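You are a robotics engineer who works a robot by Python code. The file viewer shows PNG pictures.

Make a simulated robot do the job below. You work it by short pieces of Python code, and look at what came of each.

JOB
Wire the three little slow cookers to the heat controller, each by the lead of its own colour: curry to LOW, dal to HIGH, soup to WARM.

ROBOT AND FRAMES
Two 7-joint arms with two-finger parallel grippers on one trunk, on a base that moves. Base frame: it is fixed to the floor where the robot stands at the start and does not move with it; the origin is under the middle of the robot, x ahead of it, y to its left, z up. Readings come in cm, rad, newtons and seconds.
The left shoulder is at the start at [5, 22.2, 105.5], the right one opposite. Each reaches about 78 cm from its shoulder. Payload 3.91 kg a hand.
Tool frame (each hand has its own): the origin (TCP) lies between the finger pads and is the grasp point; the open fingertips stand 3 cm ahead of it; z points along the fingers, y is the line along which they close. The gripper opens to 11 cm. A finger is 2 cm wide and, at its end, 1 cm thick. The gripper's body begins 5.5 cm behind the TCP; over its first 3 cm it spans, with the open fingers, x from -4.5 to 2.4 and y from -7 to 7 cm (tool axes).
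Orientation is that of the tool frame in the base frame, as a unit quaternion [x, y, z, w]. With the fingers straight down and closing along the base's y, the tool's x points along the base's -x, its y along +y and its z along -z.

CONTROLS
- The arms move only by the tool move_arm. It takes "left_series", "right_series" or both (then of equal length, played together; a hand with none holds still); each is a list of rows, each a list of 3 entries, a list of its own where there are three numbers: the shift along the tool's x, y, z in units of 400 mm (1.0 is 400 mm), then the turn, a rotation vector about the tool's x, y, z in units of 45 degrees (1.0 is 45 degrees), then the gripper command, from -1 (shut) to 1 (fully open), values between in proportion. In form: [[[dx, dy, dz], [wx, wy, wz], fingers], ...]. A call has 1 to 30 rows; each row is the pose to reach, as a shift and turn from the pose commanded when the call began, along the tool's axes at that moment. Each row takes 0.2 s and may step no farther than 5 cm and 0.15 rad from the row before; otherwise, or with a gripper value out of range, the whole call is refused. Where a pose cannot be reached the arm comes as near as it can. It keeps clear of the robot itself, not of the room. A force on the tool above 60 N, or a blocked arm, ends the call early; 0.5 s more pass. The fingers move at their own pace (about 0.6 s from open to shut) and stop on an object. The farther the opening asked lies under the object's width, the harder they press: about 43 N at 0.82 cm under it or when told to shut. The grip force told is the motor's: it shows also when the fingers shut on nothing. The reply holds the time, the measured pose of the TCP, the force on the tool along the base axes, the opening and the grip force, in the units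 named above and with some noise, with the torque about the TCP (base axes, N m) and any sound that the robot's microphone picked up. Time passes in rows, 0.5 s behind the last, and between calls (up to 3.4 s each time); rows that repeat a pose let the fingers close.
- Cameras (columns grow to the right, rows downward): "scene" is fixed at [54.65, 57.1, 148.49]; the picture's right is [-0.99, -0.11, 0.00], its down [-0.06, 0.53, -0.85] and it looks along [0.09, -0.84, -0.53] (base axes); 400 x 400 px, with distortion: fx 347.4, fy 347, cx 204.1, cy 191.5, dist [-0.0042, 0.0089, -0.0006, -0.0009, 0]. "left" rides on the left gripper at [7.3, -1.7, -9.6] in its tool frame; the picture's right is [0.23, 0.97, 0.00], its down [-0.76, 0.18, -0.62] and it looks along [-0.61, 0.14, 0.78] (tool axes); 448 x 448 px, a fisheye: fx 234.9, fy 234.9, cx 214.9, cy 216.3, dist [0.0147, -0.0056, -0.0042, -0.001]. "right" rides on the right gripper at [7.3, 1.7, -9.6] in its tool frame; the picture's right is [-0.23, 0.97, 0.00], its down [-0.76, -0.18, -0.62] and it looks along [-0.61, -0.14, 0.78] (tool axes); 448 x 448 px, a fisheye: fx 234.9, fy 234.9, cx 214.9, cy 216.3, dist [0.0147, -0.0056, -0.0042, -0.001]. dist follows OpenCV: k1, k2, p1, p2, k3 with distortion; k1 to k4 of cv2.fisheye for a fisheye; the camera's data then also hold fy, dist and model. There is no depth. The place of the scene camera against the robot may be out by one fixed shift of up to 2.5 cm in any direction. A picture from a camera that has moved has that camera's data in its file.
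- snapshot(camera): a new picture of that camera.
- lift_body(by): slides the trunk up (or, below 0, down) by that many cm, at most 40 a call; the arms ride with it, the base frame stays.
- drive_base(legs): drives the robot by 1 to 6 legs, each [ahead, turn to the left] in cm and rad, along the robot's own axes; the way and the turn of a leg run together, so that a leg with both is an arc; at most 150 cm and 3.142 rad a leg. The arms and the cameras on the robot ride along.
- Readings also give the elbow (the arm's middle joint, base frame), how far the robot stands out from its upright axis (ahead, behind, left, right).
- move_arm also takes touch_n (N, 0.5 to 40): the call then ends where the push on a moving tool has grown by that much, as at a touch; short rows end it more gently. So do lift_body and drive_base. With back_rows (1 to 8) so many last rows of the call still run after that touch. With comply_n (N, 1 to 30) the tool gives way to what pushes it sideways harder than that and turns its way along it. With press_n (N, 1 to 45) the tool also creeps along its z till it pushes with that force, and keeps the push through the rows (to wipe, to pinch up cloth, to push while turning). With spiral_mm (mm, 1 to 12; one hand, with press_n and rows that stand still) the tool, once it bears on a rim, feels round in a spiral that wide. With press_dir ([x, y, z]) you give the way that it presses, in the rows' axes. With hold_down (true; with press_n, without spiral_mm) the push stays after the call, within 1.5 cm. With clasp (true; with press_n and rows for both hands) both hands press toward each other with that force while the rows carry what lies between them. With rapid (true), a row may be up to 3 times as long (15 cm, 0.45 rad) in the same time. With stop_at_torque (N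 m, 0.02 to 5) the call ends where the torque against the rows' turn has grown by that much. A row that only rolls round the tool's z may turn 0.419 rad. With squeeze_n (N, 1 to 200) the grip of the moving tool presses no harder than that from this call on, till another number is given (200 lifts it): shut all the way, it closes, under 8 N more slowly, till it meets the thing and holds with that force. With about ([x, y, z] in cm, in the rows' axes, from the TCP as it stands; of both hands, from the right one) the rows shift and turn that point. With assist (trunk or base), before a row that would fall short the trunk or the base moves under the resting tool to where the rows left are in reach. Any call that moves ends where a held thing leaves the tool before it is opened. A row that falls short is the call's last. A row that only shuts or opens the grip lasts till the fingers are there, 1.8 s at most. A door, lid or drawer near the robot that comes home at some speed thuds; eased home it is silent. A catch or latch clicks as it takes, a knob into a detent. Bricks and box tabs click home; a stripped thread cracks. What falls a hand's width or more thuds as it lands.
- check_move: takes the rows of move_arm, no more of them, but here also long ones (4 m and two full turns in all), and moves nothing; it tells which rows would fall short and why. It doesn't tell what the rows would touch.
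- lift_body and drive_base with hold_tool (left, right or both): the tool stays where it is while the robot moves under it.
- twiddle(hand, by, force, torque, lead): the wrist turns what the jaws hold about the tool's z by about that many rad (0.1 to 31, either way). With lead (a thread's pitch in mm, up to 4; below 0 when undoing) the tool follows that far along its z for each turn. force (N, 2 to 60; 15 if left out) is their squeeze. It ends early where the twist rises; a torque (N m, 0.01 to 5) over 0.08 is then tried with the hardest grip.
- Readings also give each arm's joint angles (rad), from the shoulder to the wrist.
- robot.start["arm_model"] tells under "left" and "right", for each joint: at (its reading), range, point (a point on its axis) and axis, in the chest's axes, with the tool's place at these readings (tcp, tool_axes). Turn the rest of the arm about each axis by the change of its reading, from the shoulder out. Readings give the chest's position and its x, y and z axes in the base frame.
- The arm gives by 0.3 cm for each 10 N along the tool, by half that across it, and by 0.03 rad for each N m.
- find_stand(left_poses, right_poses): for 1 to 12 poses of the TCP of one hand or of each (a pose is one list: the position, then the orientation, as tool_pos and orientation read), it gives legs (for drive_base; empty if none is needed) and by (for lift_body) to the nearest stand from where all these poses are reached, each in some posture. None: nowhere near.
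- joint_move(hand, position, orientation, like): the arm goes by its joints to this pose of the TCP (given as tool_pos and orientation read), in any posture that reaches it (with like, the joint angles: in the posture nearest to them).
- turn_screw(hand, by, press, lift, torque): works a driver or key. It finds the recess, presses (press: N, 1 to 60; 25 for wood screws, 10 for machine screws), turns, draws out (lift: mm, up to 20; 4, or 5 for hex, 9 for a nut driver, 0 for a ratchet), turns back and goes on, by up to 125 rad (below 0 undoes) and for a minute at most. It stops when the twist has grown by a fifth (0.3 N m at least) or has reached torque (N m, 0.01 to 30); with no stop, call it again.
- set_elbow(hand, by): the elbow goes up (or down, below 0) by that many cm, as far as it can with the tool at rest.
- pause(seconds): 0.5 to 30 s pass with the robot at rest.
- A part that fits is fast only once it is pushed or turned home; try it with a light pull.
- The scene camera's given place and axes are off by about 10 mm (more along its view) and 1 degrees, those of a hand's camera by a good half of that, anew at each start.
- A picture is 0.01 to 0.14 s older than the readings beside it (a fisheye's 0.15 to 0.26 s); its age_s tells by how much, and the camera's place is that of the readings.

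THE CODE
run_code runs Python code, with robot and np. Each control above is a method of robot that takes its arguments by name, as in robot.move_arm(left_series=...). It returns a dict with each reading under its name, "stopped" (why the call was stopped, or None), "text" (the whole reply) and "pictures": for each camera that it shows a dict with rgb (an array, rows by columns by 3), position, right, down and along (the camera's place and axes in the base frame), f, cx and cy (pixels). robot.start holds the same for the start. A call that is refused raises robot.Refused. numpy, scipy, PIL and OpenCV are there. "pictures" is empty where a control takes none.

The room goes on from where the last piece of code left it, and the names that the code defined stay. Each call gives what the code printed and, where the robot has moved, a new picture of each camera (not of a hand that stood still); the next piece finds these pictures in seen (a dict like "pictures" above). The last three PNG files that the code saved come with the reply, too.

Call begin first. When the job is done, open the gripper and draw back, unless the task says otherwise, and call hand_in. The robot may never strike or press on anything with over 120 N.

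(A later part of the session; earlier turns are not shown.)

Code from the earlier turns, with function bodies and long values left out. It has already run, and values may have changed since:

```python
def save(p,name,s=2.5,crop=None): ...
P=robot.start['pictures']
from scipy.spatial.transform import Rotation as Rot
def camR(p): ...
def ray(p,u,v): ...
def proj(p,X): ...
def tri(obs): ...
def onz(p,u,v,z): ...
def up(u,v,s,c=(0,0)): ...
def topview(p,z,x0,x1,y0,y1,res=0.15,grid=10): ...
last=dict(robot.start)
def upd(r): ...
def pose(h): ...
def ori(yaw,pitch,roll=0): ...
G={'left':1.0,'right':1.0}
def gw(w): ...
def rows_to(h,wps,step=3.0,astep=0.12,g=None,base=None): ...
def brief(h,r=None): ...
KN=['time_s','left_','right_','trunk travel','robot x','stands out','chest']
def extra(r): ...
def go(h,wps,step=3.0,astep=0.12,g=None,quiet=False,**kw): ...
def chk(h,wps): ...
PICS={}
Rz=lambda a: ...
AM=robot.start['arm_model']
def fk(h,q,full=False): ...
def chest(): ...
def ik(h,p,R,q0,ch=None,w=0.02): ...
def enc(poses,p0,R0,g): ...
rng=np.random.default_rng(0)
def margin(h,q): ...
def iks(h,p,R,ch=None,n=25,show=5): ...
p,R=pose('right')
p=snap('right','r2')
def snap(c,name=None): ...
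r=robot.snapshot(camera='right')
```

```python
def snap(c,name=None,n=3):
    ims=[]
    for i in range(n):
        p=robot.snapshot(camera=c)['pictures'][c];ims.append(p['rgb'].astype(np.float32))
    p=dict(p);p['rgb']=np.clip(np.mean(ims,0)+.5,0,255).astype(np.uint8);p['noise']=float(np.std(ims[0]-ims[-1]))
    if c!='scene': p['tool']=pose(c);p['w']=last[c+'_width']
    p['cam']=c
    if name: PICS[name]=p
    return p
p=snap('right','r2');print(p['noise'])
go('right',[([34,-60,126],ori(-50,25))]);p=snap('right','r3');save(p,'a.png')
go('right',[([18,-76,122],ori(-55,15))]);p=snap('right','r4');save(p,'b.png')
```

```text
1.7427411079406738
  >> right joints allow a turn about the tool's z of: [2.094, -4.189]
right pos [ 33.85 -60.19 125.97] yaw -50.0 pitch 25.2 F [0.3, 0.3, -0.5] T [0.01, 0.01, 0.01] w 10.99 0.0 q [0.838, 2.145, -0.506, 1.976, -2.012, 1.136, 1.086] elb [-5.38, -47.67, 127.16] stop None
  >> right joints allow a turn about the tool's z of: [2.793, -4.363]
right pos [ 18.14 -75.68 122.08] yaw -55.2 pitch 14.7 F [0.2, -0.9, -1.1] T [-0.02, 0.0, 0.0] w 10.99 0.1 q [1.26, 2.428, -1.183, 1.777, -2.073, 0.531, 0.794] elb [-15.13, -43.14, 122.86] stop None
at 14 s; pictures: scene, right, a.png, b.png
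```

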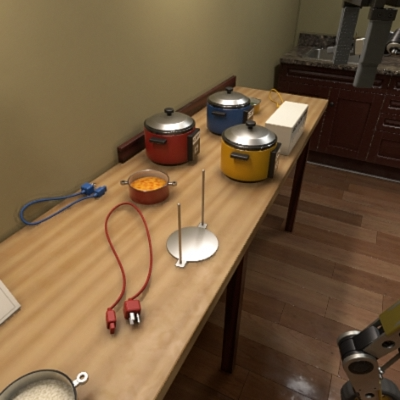

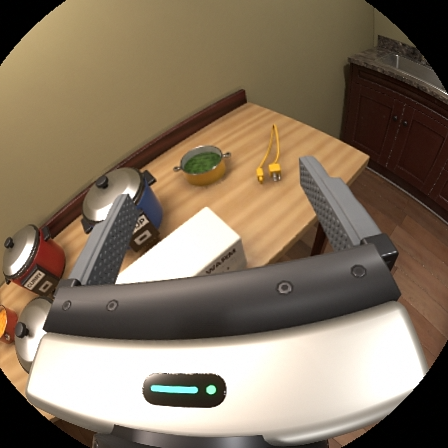

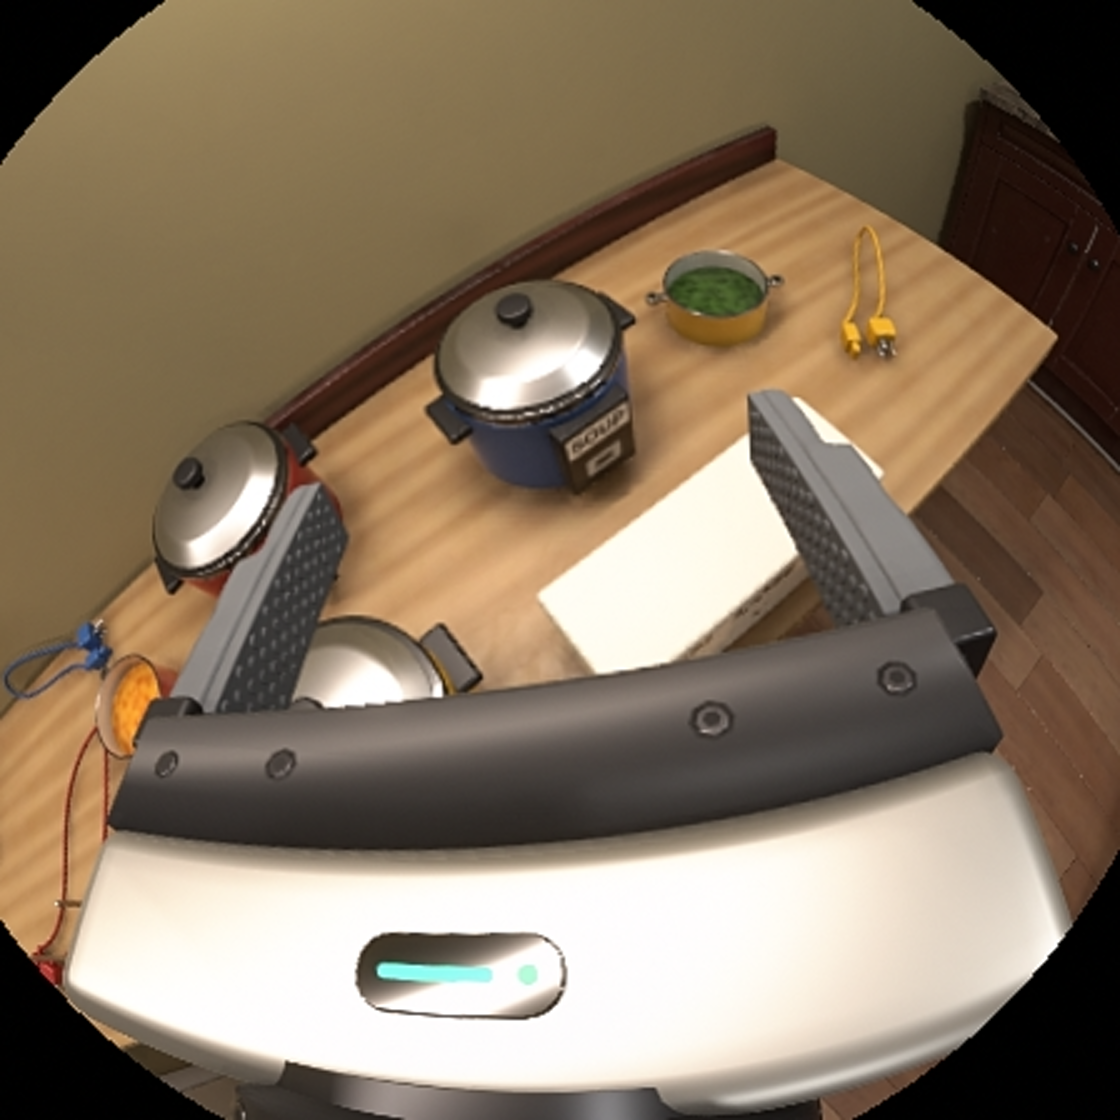

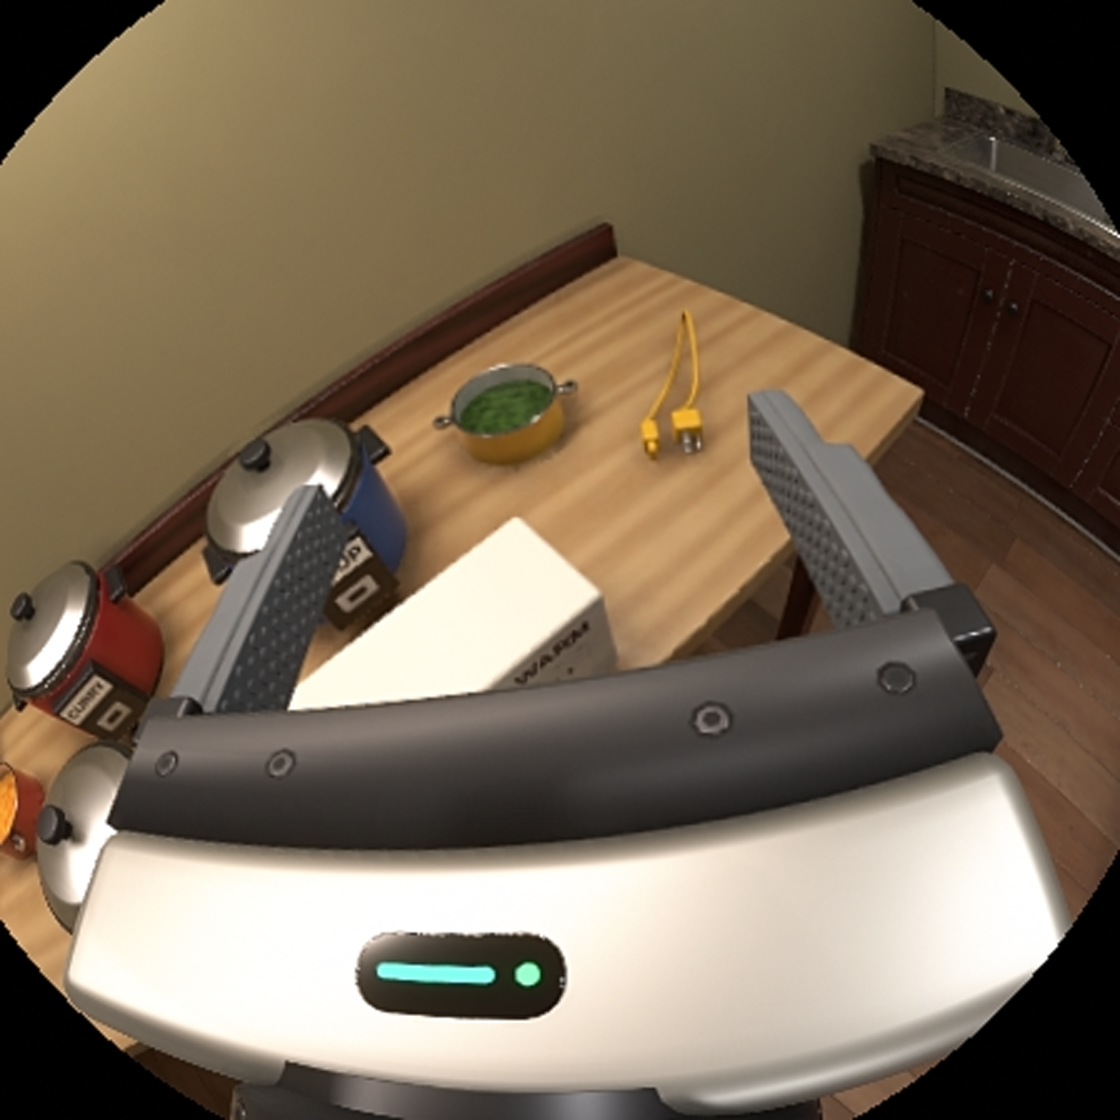

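```python
p,R=pose('left')
go('left',[([36,20,135],R@Rz(-90))],astep=0.14);p=snap('left','l2');save(p,'a.png',2)
p,R=pose('left')
go('left',[([36,35,132],R@Rz(-90))],astep=0.14);p=snap('left','l3');save(p,'b.png',2)
go('right',[([14,-72,120],ori(-100,25))]);p=snap('right','r5');save(p,'c.png',2)
```

```text
>> left joints allow a turn about the tool's z of: [2.094, -1.571]
left pos [ 36.13  19.95 135.09] yaw -71.4 pitch 89.7 F [0.3, -0.6, 0.6] T [-0.02, 0.02, 0.03] w 10.98 0.0 q [2.789, 0.494, -2.154, 1.269, -0.627, 1.998, -0.901] elb [15.53, 34.87, 140.4] stop None
  >> left joints allow a turn about the tool's z of: [3.316, -0.349]
left pos [ 35.98  35.09 132.07] yaw 26.6 pitch 89.7 F [0.1, -0.1, 0.9] T [0.0, 0.02, 0.03] w 10.98 0.0 q [2.932, 0.747, -2.459, 1.319, -0.801, 2.009, 0.312] elb [11.23, 41.02, 137.16] stop None
  >> right joints allow a turn about the tool's z of: [2.094, -4.712]
right pos [ 14.11 -72.08 119.88] yaw -100.3 pitch 24.9 F [0.1, -0.3, 0.6] T [-0.03, -0.01, 0.01] w 10.99 0.0 q [1.049, 2.279, -0.972, 1.906, -2.33, 1.517, 1.484] elb [-10.19, -45.69, 125.01] stop None
at 21 s; pictures: scene, right, left, a.png, b.png, c.png
```

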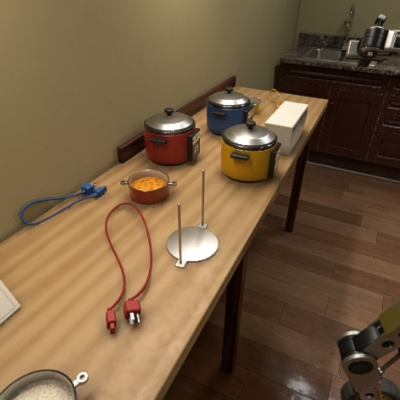

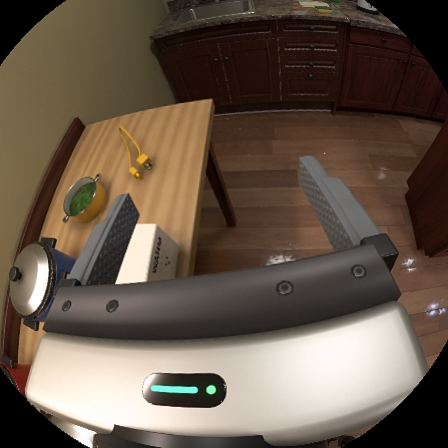

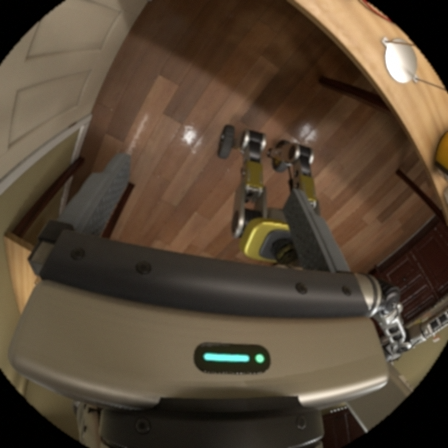

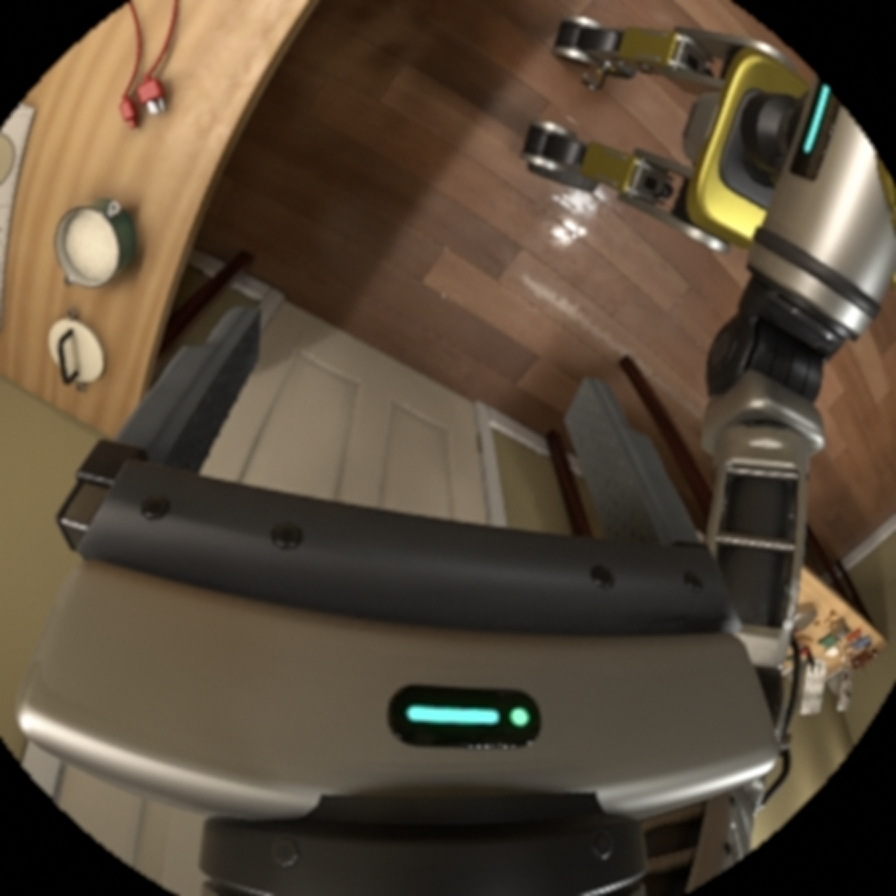

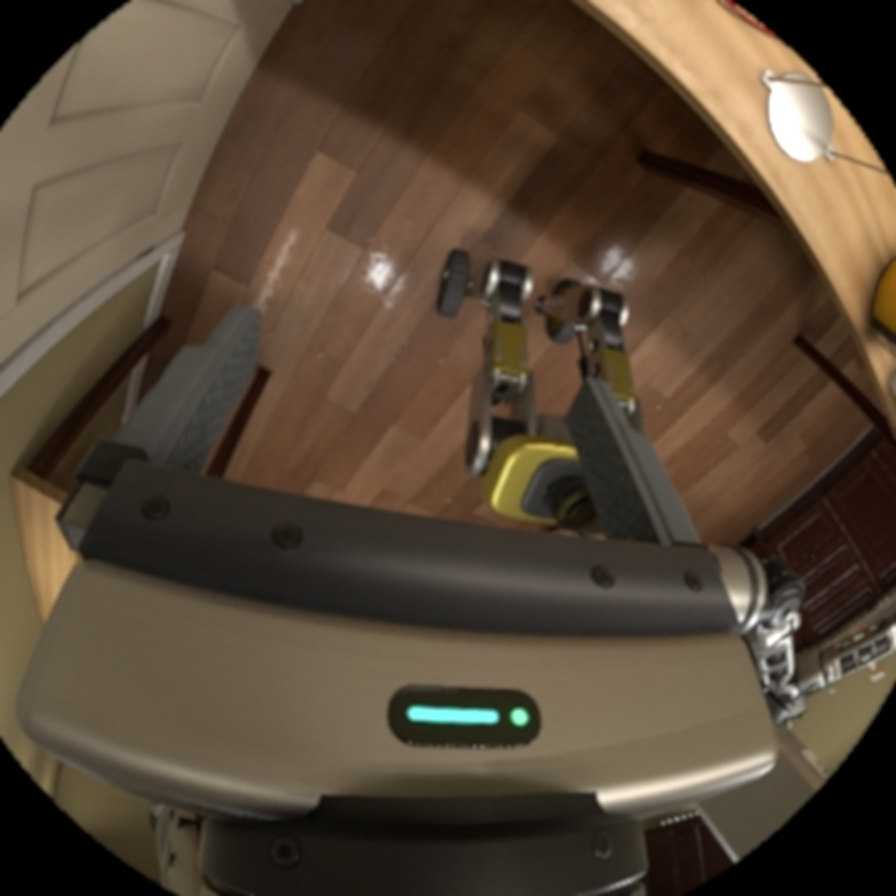

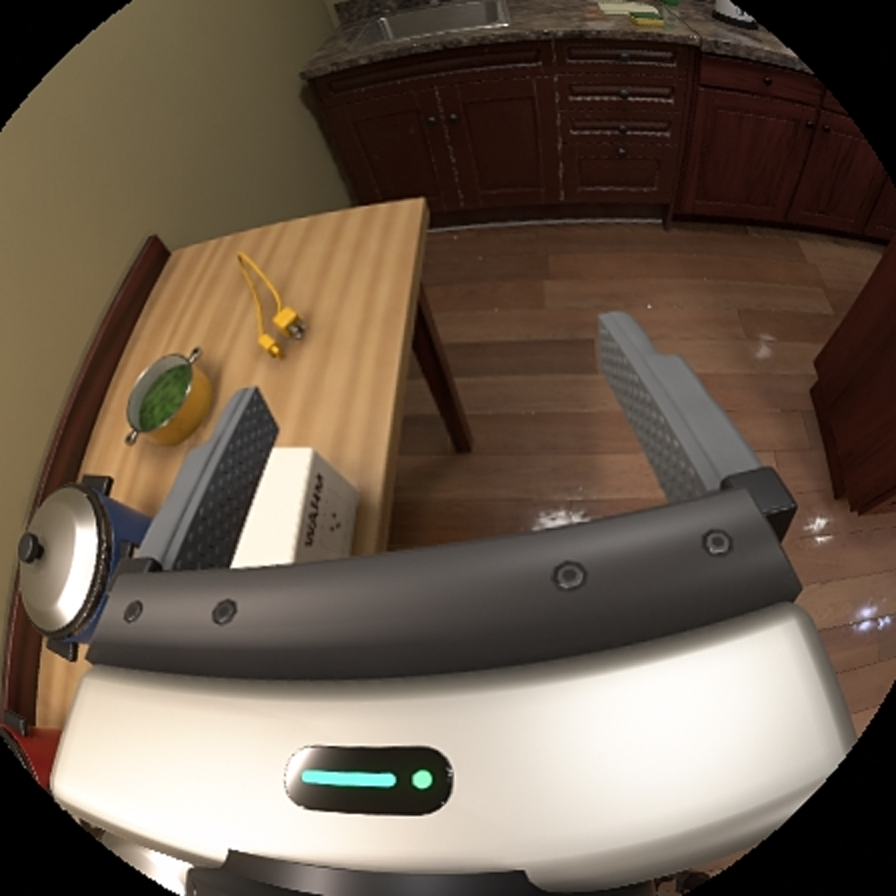

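```python
def O(n,u,v,s=2.5,c=(0,0)): return (PICS[n],*up(u,v,s,c))
pts={
'tbl FR':[O('r3',1057,337),O('r4',923,391),O('r5',425,197,2)],
'rail top R':[O('r2',1049,143),O('r3',775,129),O('r4',611,223),O('r5',156,235,2)],
'tbl BR':[O('r2',1045,170),O('r3',777,160),O('r4',620,256),O('r5',172,252,2)],
'box BR':[O('r2',1060,403),O('r3',798,397),O('r4',517,518),O('r5',310,448,2)],
'box FR':[O('r2',1106,488),O('r3',884,474),O('r4',603,594)],
'box BL':[O('r0',127,505),O('r3',538,596)],
'soup knob':[O('r2',872,226),O('r3',513,306),O('r4',254,453),O('r5',29,545,2)],
'curry knob':[O('r2',504,256),O('r3',186,471),O('r4',20,605)],
'yel plug':[O('r2',1103,366),O('r3',881,328),O('r4',686,419),O('r5',288,320,2)],
'yel conn':[O('r2',1081,357),O('r3',851,333),O('r4',651,433),O('r5',268,343,2)],
'yel loop':[O('r2',1110,272),O('r3',867,228),O('r4',686,312),O('r5',240,254,2)],
'blue plug':[O('r2',276,397),O('r3',87,637)],
'blue conn':[O('r2',283,421),O('r3',95,659)],
'soup inlet':[O('r2',887,383),O('r3',605,458),O('r4',357,594)],
'curry inlet':[O('r2',573,408),O('r4',115,716),O('r0',362,630)],
}
for k,v in pts.items(): print(k,tri(v))
for n,u,v in [('r5',465,452),('r5',815,362),('r5',850,513),('r5',430,228),('r5',668,225),('l3',265,370),('l3',166,320),('l3',645,157),('l3',798,340),('l3',185,235),('l3',300,3),('l2',627,360),('l2',248,257)]:
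    print(n,u,v,onz(*O(n,u,v,2),0))
```

```text
tbl FR (array([   6.543, -131.351,   86.007]), [0.1, 1.3, 1.3])
rail top R (array([  57.163, -150.209,   91.61 ]), [0.7, 0.0, 1.4, 1.9])
tbl BR (array([  55.601, -148.08 ,   86.945]), [0.9, 0.8, 0.7, 1.3])
box BR (array([ 33.212, -90.123,  96.065]), [7.0, 9.6, 13.4, 31.4])
box FR (array([ 25.932, -86.108,  98.266]), [1.2, 1.1, 0.7])
box BL (array([ 44.3  , -64.457,  97.857]), [0.1, 0.1])
soup knob (array([ 58.625, -83.862, 103.51 ]), [0.3, 1.0, 1.4, 2.0])
curry knob (array([ 77.89 , -56.089, 103.68 ]), [0.3, 0.3, 0.2])
yel plug (array([  30.853, -112.988,   88.26 ]), [0.1, 0.4, 1.6, 1.9])
yel conn (array([  33.995, -110.4  ,   87.998]), [0.6, 0.3, 0.8, 1.1])
yel loop (array([  37.079, -129.611,   90.519]), [0.4, 0.1, 1.2, 1.3])
blue plug (array([ 97.307, -28.874,  88.592]), [0.3, 0.2])
blue conn (array([ 93.456, -28.006,  88.303]), [0.2, 0.1])
soup inlet (array([ 49.192, -80.053,  91.132]), [0.3, 0.4, 0.2])
curry inlet (array([ 67.89 , -53.896,  91.199]), [1.2, 0.4, 0.8])
r5 465 452 [  14.377 -126.415    0.   ]
r5 815 362 [-116.294 -111.972    0.   ]
r5 850 513 [-95.301 -60.234   0.   ]
r5 430 228 [  -4.075 -232.552    0.   ]
r5 668 225 [ -98.869 -192.532    0.   ]
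l3 265 370 [-50.867  76.399   0.   ]
l3 166 320 [-36.685 115.928   0.   ]
l3 645 157 [ 51.84 -27.51   0.  ]
l3 798 340 [  15.807 -124.442    0.   ]
l3 185 235 [ -3.912 107.563   0.   ]
l3 300 3 [72.352 80.118  0.   ]
l2 627 360 [-51.524  73.68    0.   ]
l2 248 257 [86.475 66.642  0.   ]
at 21 s; pictures: none, as the robot has not moved
```

```python
TH=-20.3
RT=Rz(TH)   # table axes in base
def B(p): return RT@np.asarray(p,float)
def T(p): return RT.T@np.asarray(p,float)
def W(u,v,z,yaw,pitch,roll=0): return (B([u,v,z]),ori(yaw+TH,pitch,roll))
def brief(h,r=None):
    r=r or last
    p,R=pose(h);Rt=RT.T@R;z=Rt[:,2];y=Rt[:,1]
    print(h,'T',T(p).round(2),'yaw %.1f pitch %.1f ytilt %.1f'%(np.degrees(np.arctan2(y[0],-y[1])),np.degrees(np.arctan2(-z[2],Rt[2,0])),np.degrees(np.arcsin(y[2]))),'F',T(r[h+'_contact_force']).round(1),'Tq',T(r[h+'_wrist_torque']).round(2),'w',r[h+'_width'],r[h+'_grasp_force'],'q',np.round(r[h+'_joint angles'],2),'elb',T(r[h+'_elbow']).round(0),'stop',r['stopped'])
KN+=['right joints allow','left joints allow']
def rob():
    x,y,a=last['robot x, y, heading'];print('robot u,v,hd',T([x,y,0])[:2].round(1),round(np.degrees(a)-TH,1),'chest',T(last['chest position']).round(1),'out',last['stands out'],last['trunk travel left (down, up)'])
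brief('right');brief('left');rob()
chk('right',[W(36,-55,118,-30,15),W(38,-55,97,-20,0)])
o=iks('right',*W(38,-55,97,-20,0))
```

```text
right T [ 38.24 -62.71 119.88] yaw -80.0 pitch 24.9 ytilt -0.0 F [ 0.2 -0.2  0.6] Tq [-0.02 -0.02  0.01] w 10.99 0.0 q [ 1.05  2.28 -0.97  1.91 -2.33  1.52  1.48] elb [  6. -46. 125.] stop None
left T [ 21.59  45.4  132.06] yaw 20.3 pitch 89.8 ytilt -0.1 F [-0.5 -0.3 -0.4] Tq [-0.03  0.02 -0.03] w 10.98 0.0 q [ 2.93  0.74 -2.46  1.31 -0.8   2.01  0.31] elb [ -4.  43. 138.] stop None
robot u,v,hd [0.  0.3] 20.5 chest [  0.1  -0.1 115.4] out [46.0, 29.3, 48.6, 76.3] [-39.7, 8.5]
right hand would fall short: row 3, 4 (row 3: joint 1, 2 at its end (1 is at the shoulder); short by 7.4 cm and 0.105 rad; another posture of the arm reaches the last pose; with assist the robot looks for a place from which the rows are in reach)
0.51 [ 0.393  2.028 -1.914  1.984 -1.016 -1.498 -0.036] [  0.099 -49.926 125.686]
0.51 [ 0.55   2.057 -2.001  1.984 -1.061 -1.429 -0.077] [ -2.039 -49.55  125.422]
0.50 [ 0.483  0.18   1.965  1.984  1.007 -1.51   1.898] [ 17.852 -29.522  89.381]
0.47 [-0.677  0.132  1.251  1.984  1.609 -0.35   2.261] [-12.764 -28.171  92.195]
0.47 [-0.679  0.132  1.25   1.984  1.61  -0.348  2.261] [-12.798 -28.186  92.225]
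at 21 s; pictures: scene
```

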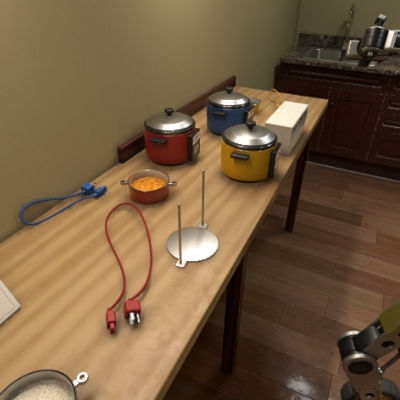

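```python
def RP(x,y,dz,yaw,pitch,roll=0):
    c,C=chest();return c+C@np.array([x,y,dz]),C@ori(yaw,pitch,roll)
def jpath(h,q1,n=8):
    q0=np.array(last[h+'_joint angles']);c,C=chest()
    for s in np.linspace(0,1,n):
        p,R,pts,_=fk(h,q0+(q1-q0)*s,True);print('%.2f tcp'%s,T(C@p+c).round(0),'wr',T(C@pts[5]+c).round(0),'elb',T(C@pts[3]+c).round(0))
pL,RL=RP(55,26,6,0,10);pR,RR=RP(55,-26,6,0,10)
qL,e=ik('left',pL,RL,np.array([0.7,0.6,0.2,1.9,-1.8,0.9,1.2]));print(qL,e)
qR,e=ik('right',pR,RR,np.array([0.7,0.6,0.2,1.9,-1.8,0.9,1.2]));print(qR,e)
jpath('left',qL);jpath('right',qR)
```

```text
[ 1.111  0.937 -0.654  2.09  -2.656  1.245  0.851] 0.00027765216547210236
[ 1.109  0.936 -0.652  2.091 -2.656  1.246  0.851] 0.0002852374539449432
0.00 tcp [ 22.  45. 132.] wr [ 22.  45. 151.] elb [ -4.  43. 137.]
0.14 tcp [ 28.  45. 127.] wr [ 28.  42. 145.] elb [  1.  45. 135.]
0.29 tcp [ 34.  44. 122.] wr [ 31.  39. 140.] elb [  5.  47. 131.]
0.43 tcp [ 38.  42. 119.] wr [ 32.  36. 136.] elb [  7.  48. 127.]
0.57 tcp [ 42.  41. 117.] wr [ 32.  35. 132.] elb [  8.  49. 122.]
0.71 tcp [ 44.  40. 117.] wr [ 30.  35. 129.] elb [  9.  50. 117.]
0.86 tcp [ 44.  41. 119.] wr [ 28.  36. 127.] elb [  7.  50. 113.]
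1.00 tcp [ 43.  43. 121.] wr [ 25.  37. 125.] elb [  5.  50. 109.]
0.00 tcp [ 38. -63. 120.] wr [ 35. -46. 128.] elb [  7. -47. 125.]
0.14 tcp [ 47. -57. 118.] wr [ 39. -42. 126.] elb [ 11. -48. 123.]
0.29 tcp [ 54. -50. 116.] wr [ 43. -37. 125.] elb [ 16. -48. 120.]
0.43 tcp [ 59. -41. 115.] wr [ 45. -32. 124.] elb [ 21. -48. 118.]
0.57 tcp [ 62. -32. 115.] wr [ 46. -26. 123.] elb [ 26. -46. 115.]
0.71 tcp [ 63. -23. 117.] wr [ 46. -21. 123.] elb [ 30. -43. 113.]
0.86 tcp [ 63. -14. 119.] wr [ 45. -16. 124.] elb [ 34. -39. 110.]
1.00 tcp [ 61.  -5. 121.] wr [ 43. -12. 125.] elb [ 37. -35. 109.]
at 21 s; pictures: none, as the robot has not moved
```

```python
def jm(h,p,R,like=None):
    kw={} if like is None else {'like':[float(x) for x in like]}
    r=upd(robot.joint_move(hand=h,position=[float(x) for x in p],orientation=Rot.from_matrix(R).as_quat().tolist(),**kw));extra(r);brief(h);return r
jm('left',pL,RL,qL);jm('right',pR,RR,qR);rob()
p=snap('right','r6');save(p,'a.png');p=snap('left','l4');save(p,'b.png')
```

```text
left T [ 42.72  43.42 121.38] yaw 20.2 pitch 10.0 ytilt -0.1 F [-0.  -0.2 -0.3] Tq [ 0.02 -0.    0.01] w 10.98 0.0 q [ 2.14  1.11 -1.91  2.09 -2.6   0.96  1.4 ] elb [  0.  51. 123.] stop None
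right T [ 60.73  -5.36 121.36] yaw 20.2 pitch 9.7 ytilt 0.1 F [ 0.3  1.  -0.8] Tq [ 0.02 -0.   -0.01] w 10.99 0.0 q [ 2.11  1.12 -1.88  2.09 -2.61  0.96  1.39] elb [ 33. -39. 123.] stop None
robot u,v,hd [0.  0.3] 20.5 chest [  0.   -0.  115.8] out [58.2, 29.3, 54.7, 54.9] [-39.7, 8.5]
at 27 s; pictures: scene, right, left, a.png, b.png
```

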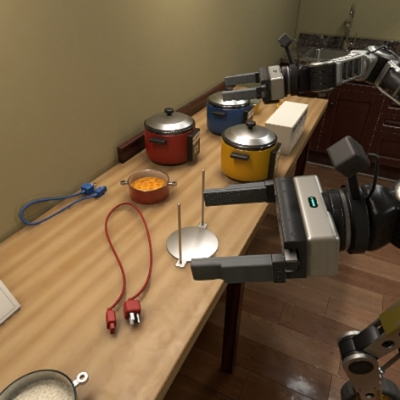

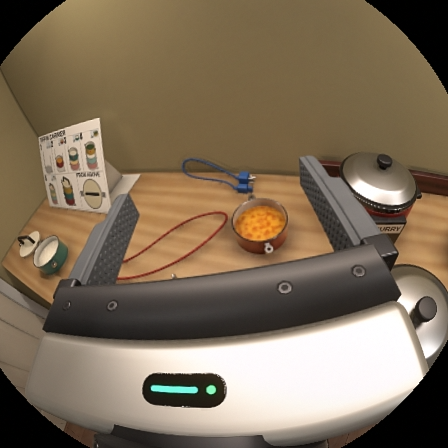

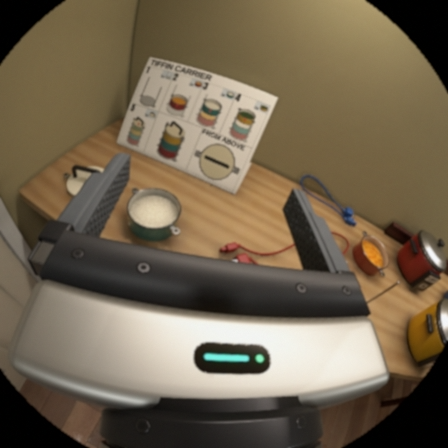

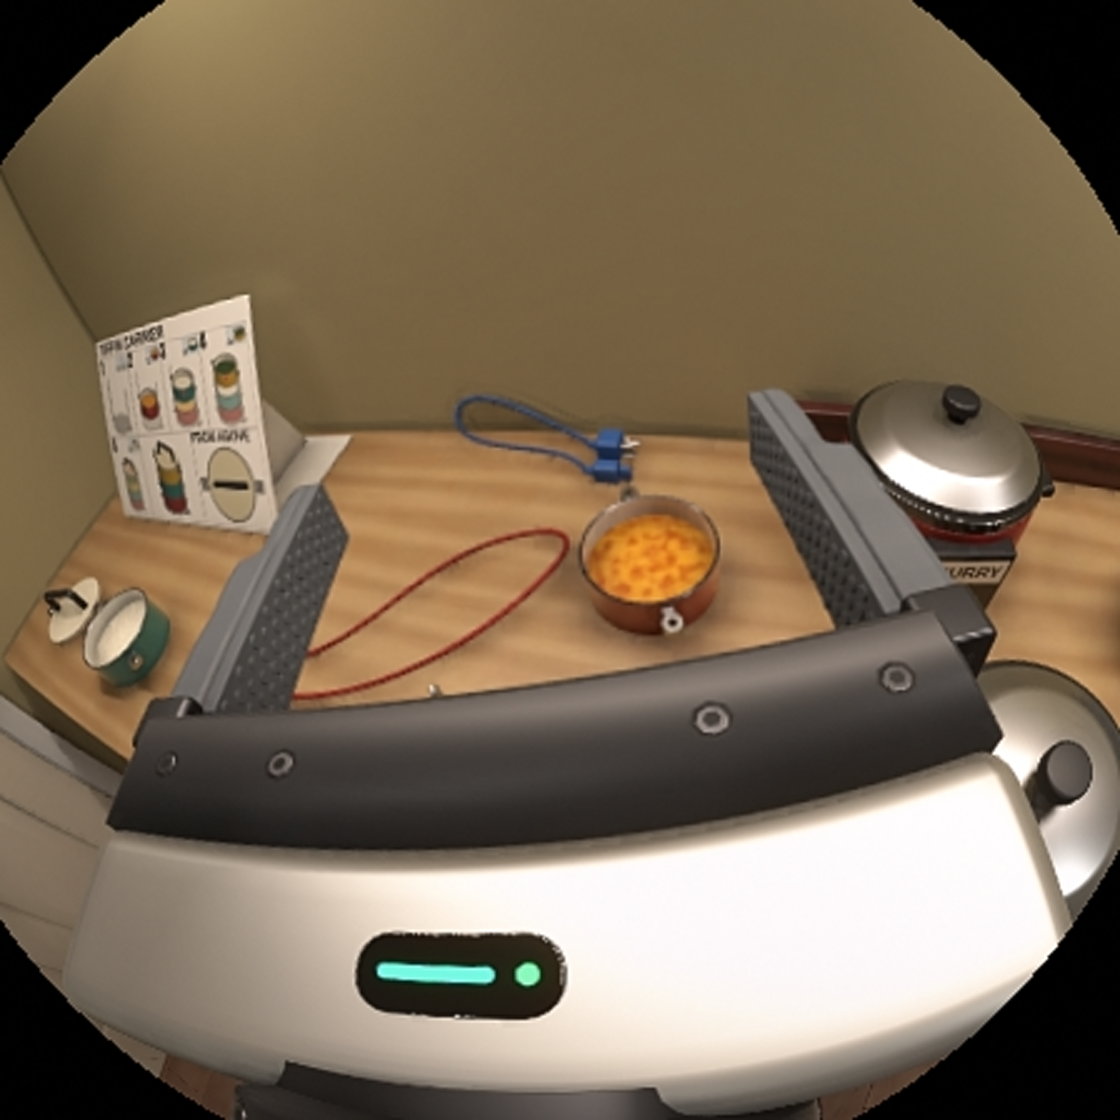

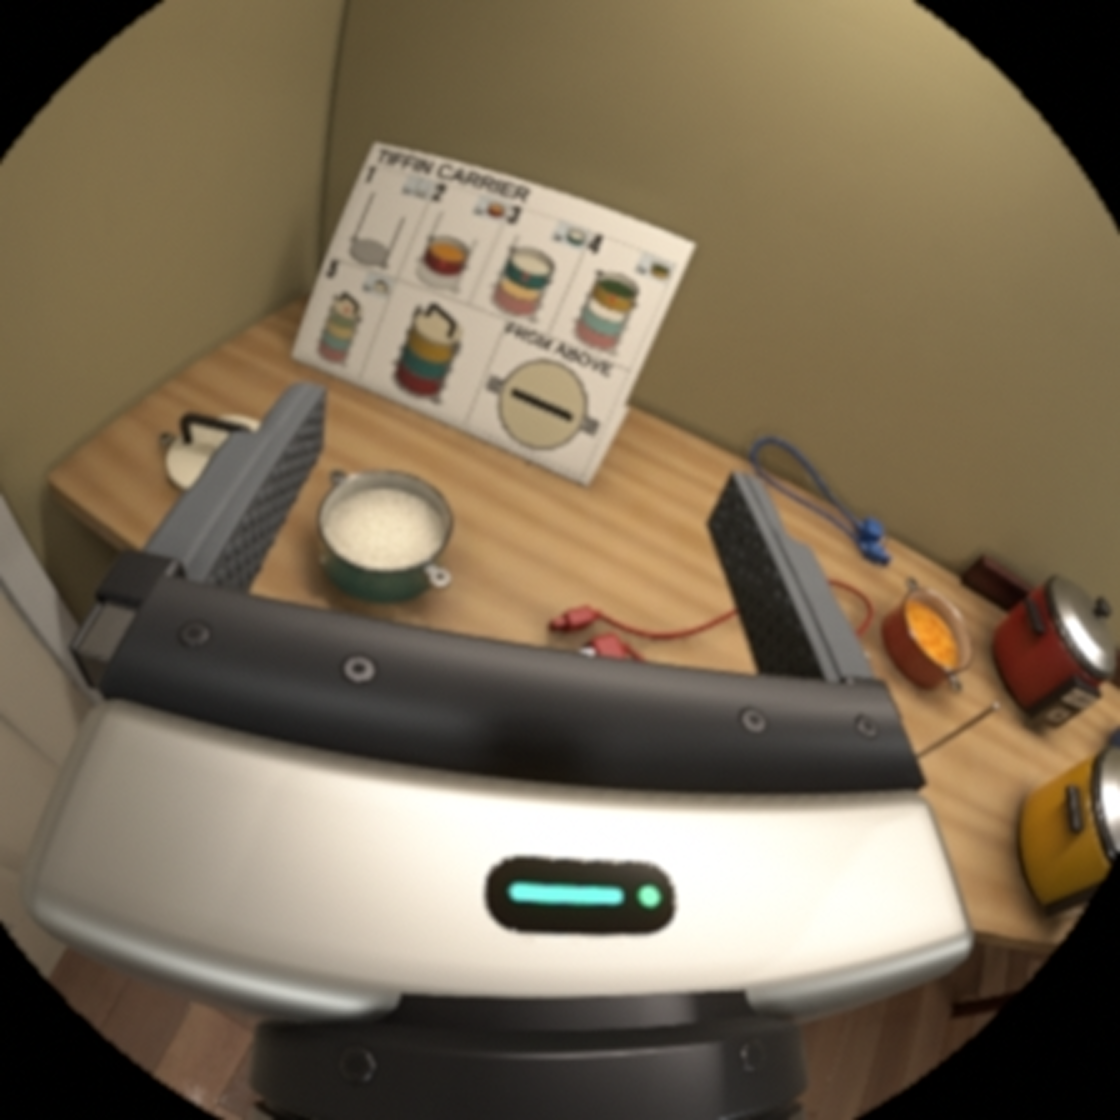

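```python
def base():
    c,C=chest();x,y,a=last['robot x, y, heading']
    return T([x,y,0])[0],T([x,y,0])[1],np.degrees(np.arctan2(C[1,0],C[0,0]))-TH
def drive(legs,**kw):
    r=upd(robot.drive_base(legs=[[float(a),float(np.radians(b))] for a,b in legs],**kw));extra(r);print('stop',r['stopped']);rob();return r
def wrap(a): return (a+180)%360-180
def goto(u,v,hd,back=False,**kw):
    u0,v0,h0=base();d=np.hypot(u-u0,v-v0);a=np.degrees(np.arctan2(v-v0,u-u0))
    if back: a=wrap(a+180);d=-d
    print('legs',wrap(a-h0),d,wrap(hd-a))
    return drive([[0,wrap(a-h0)],[d,0],[0,wrap(hd-a)]],**kw)
goto(-10,-40,0)
brief('right');brief('left')
p=snap('right','r7');save(p,'a.png');p=snap('left','l5');save(p,'b.png')
```

```text
legs -124.2400122699377 41.51046990279598 103.94001226993771
stop None
robot u,v,hd [ -8.8 -40.4] 0.9 chest [ -8.9 -40.4 115.6] out [58.3, 29.3, 54.7, 54.9] [-39.8, 8.4]
right T [ 46.81 -65.53 121.4 ] yaw 0.8 pitch 9.8 ytilt -0.1 F [0.5 1.  0. ] Tq [0.02 0.02 0.  ] w 10.99 0.1 q [ 2.11  1.12 -1.87  2.09 -2.61  0.96  1.39] elb [ 10. -88. 123.] stop None
left T [ 45.9  -13.64 121.44] yaw 0.9 pitch 10.0 ytilt -0.0 F [-0.7  0.5 -0.7] Tq [0.01 0.   0.03] w 10.98 0.1 q [ 2.12  1.11 -1.88  2.09 -2.6   0.97  1.39] elb [  8.   8. 123.] stop None
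at 39 s; pictures: scene, right, left, a.png, b.png
```

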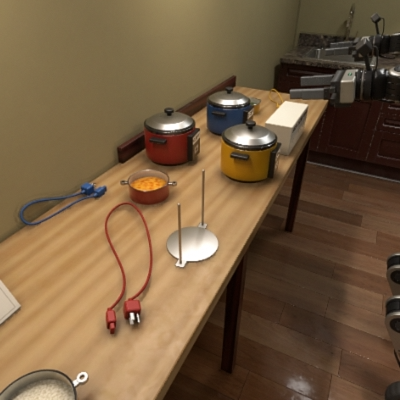

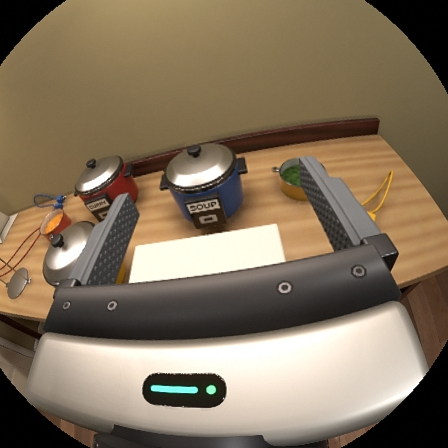

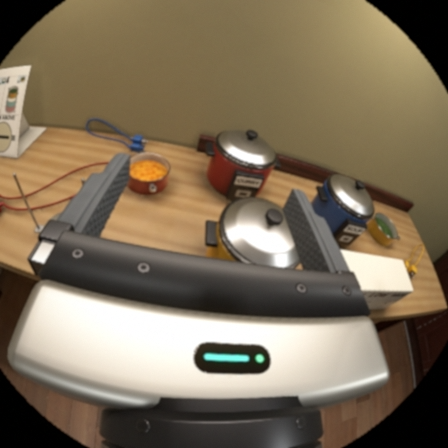

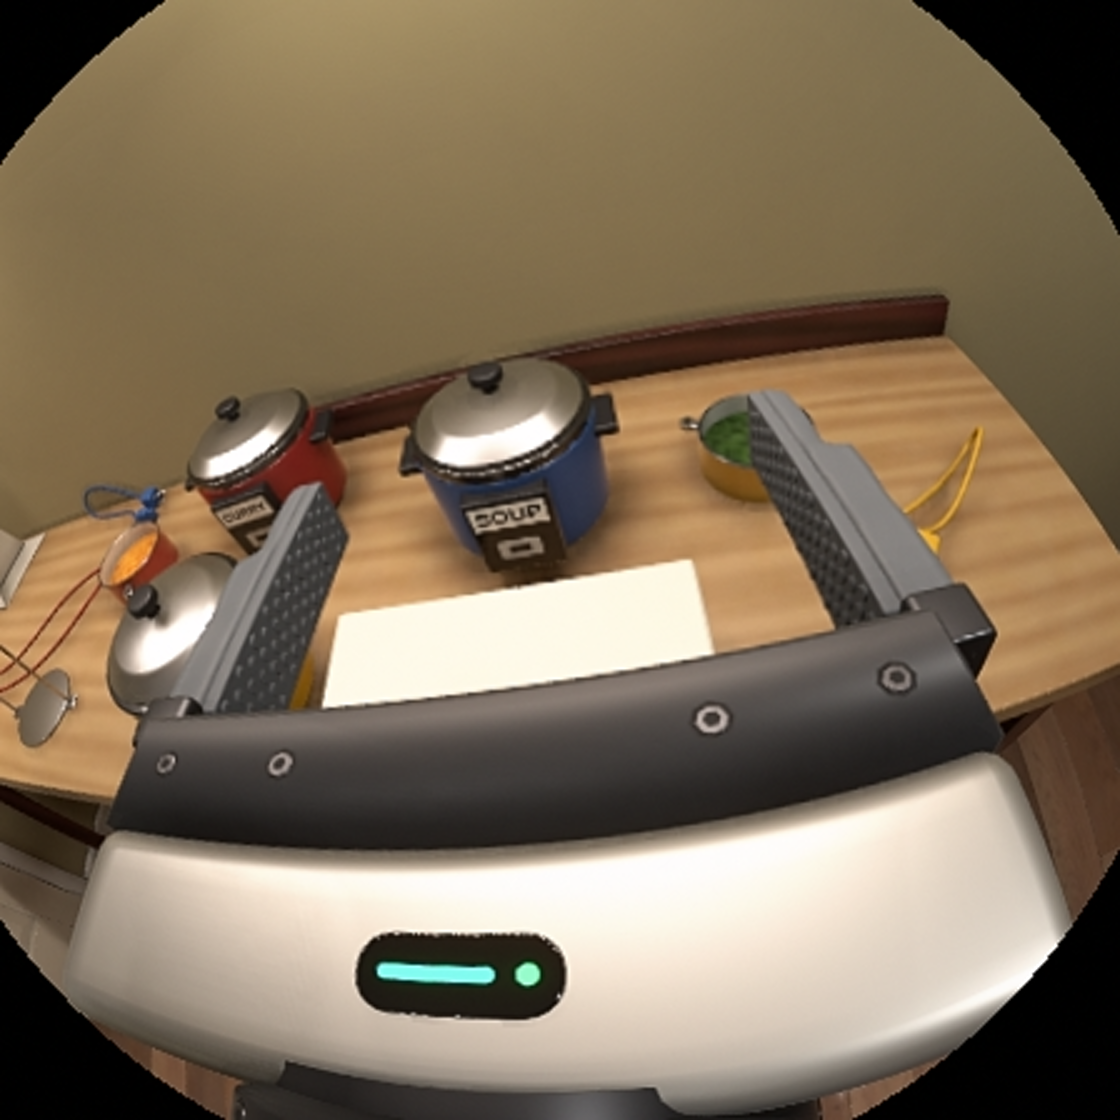

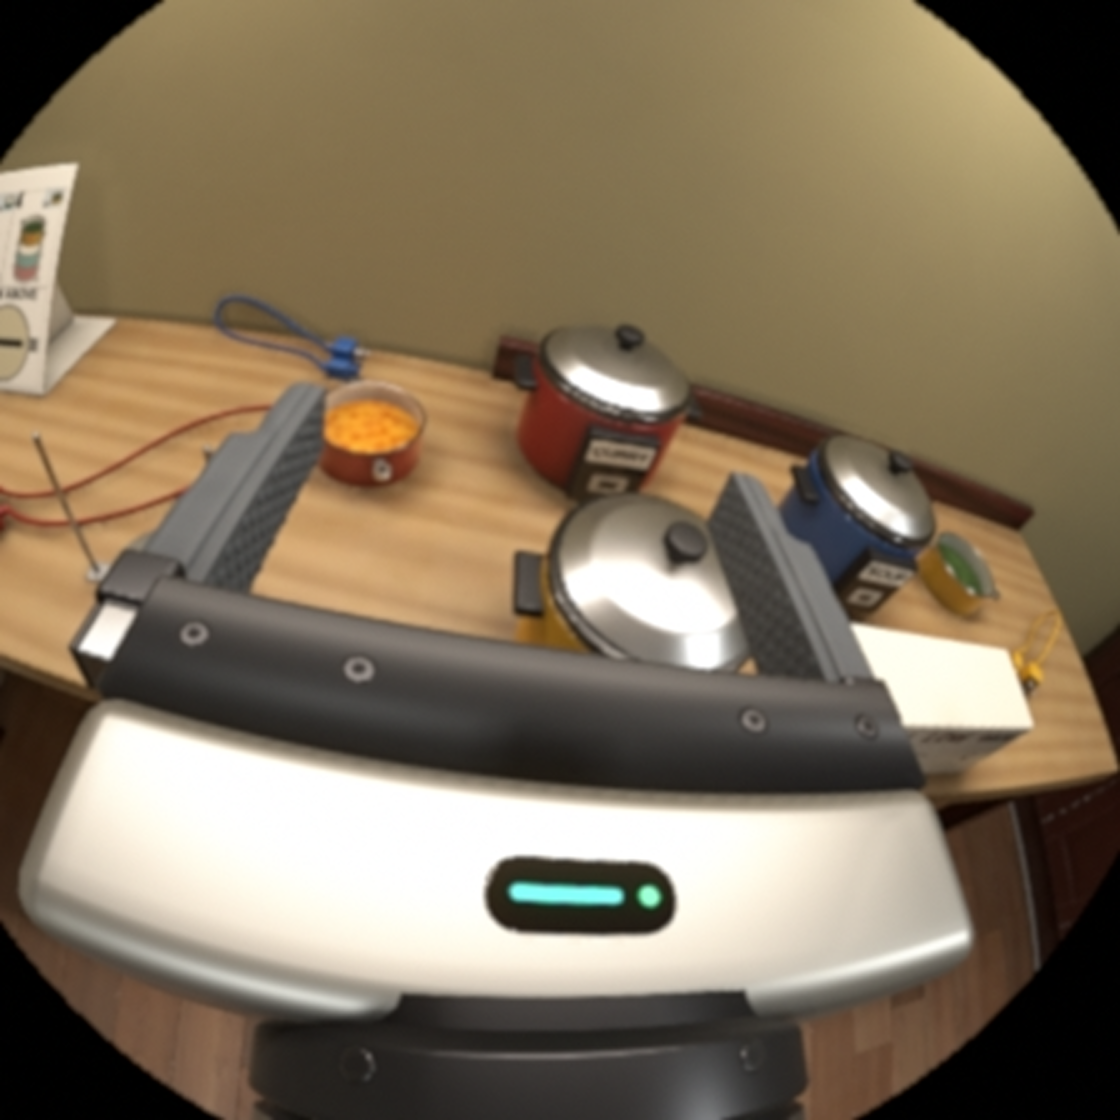

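```python
def ok(h,wps):
    p0,R0=pose(h);poses=rows_to(h,wps,12,0.5)
    r=robot.check_move(**{h+'_series':enc(poses[:30],p0,R0,G[h])});t=r['text']
    if 'every row is in reach' not in t: print('CHECK:',t);return False
    return True
def cgo(h,wps,**kw):
    if not ok(h,wps): raise RuntimeError('not in reach')
    return go(h,wps,**kw)
cgo('right',[W(38,-58,100,0,0)]);p=snap('right','r8');save(p,'a.png')
cgo('right',[W(44,-58,90,0,-5)]);p=snap('right','r9');save(p,'b.png')
```

```text
CHECK: right hand would fall short: row 1, 2, 3 (row 1: joint 5 at its end (1 is at the shoulder); short by 2.6 cm and 0.017 rad; another posture of the arm reaches the last pose; with assist the robot looks for a place from which the rows are in reach)
Traceback (most recent call last):
  File "code16", line 10, in <module>
    cgo('right',[W(38,-58,100,0,0)]);p=snap('right','r8');save(p,'a.png')
    ~~~^^^^^^^^^^^^^^^^^^^^^^^^^^^^^
  File "code16", line 8, in cgo
    if not ok(h,wps): raise RuntimeError('not in reach')
                      ^^^^^^^^^^^^^^^^^^^^^^^^^^^^^^^^^^
RuntimeError: not in reach
at 39 s; pictures: scene
```

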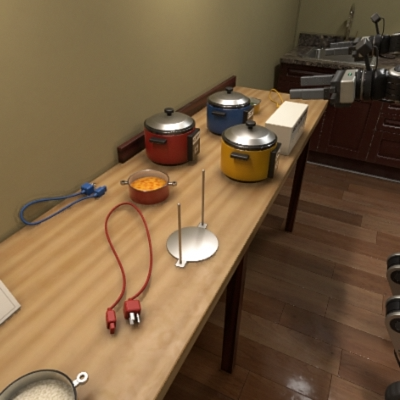

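```python
def flipq(q):
    q=np.array(q,float);q[4]=q[4]+np.pi if q[4]<0 else q[4]-np.pi;q[5]=-q[5];q[6]=q[6]+np.pi if q[6]<0 else q[6]-np.pi;return q
pt,Rt=W(40,-62,112,0,0)
q,e=ik('right',pt,Rt,flipq(last['right_joint angles']));print(q,e)
jpath('right',q)
for w in [W(38,-58,100,0,0),W(44,-58,90,0,-5),W(48,-58,94,0,45),W(48,-30,94,10,45)]:
    q2,e=ik('right',*w,q);print(q2,e)
```

```text
[ 1.794  1.132 -1.976  2.407 -0.148 -1.289 -1.357] 3.166685711533106e-05
0.00 tcp [ 47. -66. 121.] wr [ 28. -66. 125.] elb [ 10. -88. 123.]
0.14 tcp [ 43. -57. 116.] wr [ 27. -65. 123.] elb [ 10. -88. 122.]
0.29 tcp [ 38. -51. 115.] wr [ 27. -65. 120.] elb [ 10. -88. 121.]
0.43 tcp [ 35. -47. 117.] wr [ 26. -64. 119.] elb [ 11. -88. 121.]
0.57 tcp [ 34. -47. 120.] wr [ 25. -63. 117.] elb [ 11. -88. 120.]
0.71 tcp [ 37. -51. 121.] wr [ 24. -63. 115.] elb [ 11. -88. 119.]
0.86 tcp [ 39. -56. 118.] wr [ 22. -62. 113.] elb [ 11. -88. 119.]
1.00 tcp [ 40. -62. 112.] wr [ 21. -62. 112.] elb [ 11. -88. 118.]
[ 1.446  0.885 -2.105  2.293 -0.515 -1.554 -1.171] 1.9008035977686e-05
[ 1.225  0.686 -2.12   1.79  -0.714 -1.472 -0.908] 5.4007191634789905e-05
[ 1.643  0.752 -1.938  1.816  0.711 -0.998 -1.685] 3.912393545729395e-05
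[ 1.447 -0.018 -1.687  1.276  0.709 -1.174 -1.771] 6.323307284032979e-05
at 39 s; pictures: none, as the robot has not moved
```

```python
jm('right',pt,Rt,q)
cgo('right',[W(38,-58,100,0,0)]);p=snap('right','r8');save(p,'a.png')
cgo('right',[W(44,-58,90,0,-5)]);p=snap('right','r9');save(p,'b.png')
```

```text
right T [ 40.14 -62.07 112.05] yaw 0.0 pitch 0.2 ytilt -0.1 F [ 0.1 -0.5  0.9] Tq [0.01 0.03 0.03] w 10.99 0.1 q [ 1.73  1.14 -1.91  2.41 -0.15 -1.28 -1.39] elb [ 11. -89. 117.] stop None
right T [ 37.83 -57.91 100.03] yaw 0.2 pitch -0.1 ytilt -0.1 F [-0.3 -0.2 -0.3] Tq [-0.   -0.02 -0.01] w 10.99 0.1 q [ 1.42  0.9  -2.07  2.31 -0.52 -1.55 -1.2 ] elb [ 16. -84. 111.] stop None
right T [ 44.13 -57.97  89.96] yaw 0.1 pitch -5.1 ytilt 0.2 F [-0.2  0.2 -0.6] Tq [0.01 0.   0.03] w 10.99 0.1 q [ 1.23  0.7  -2.1   1.81 -0.71 -1.46 -0.93] elb [ 19. -80. 106.] stop None
at 45 s; pictures: scene, right, a.png, b.png
```

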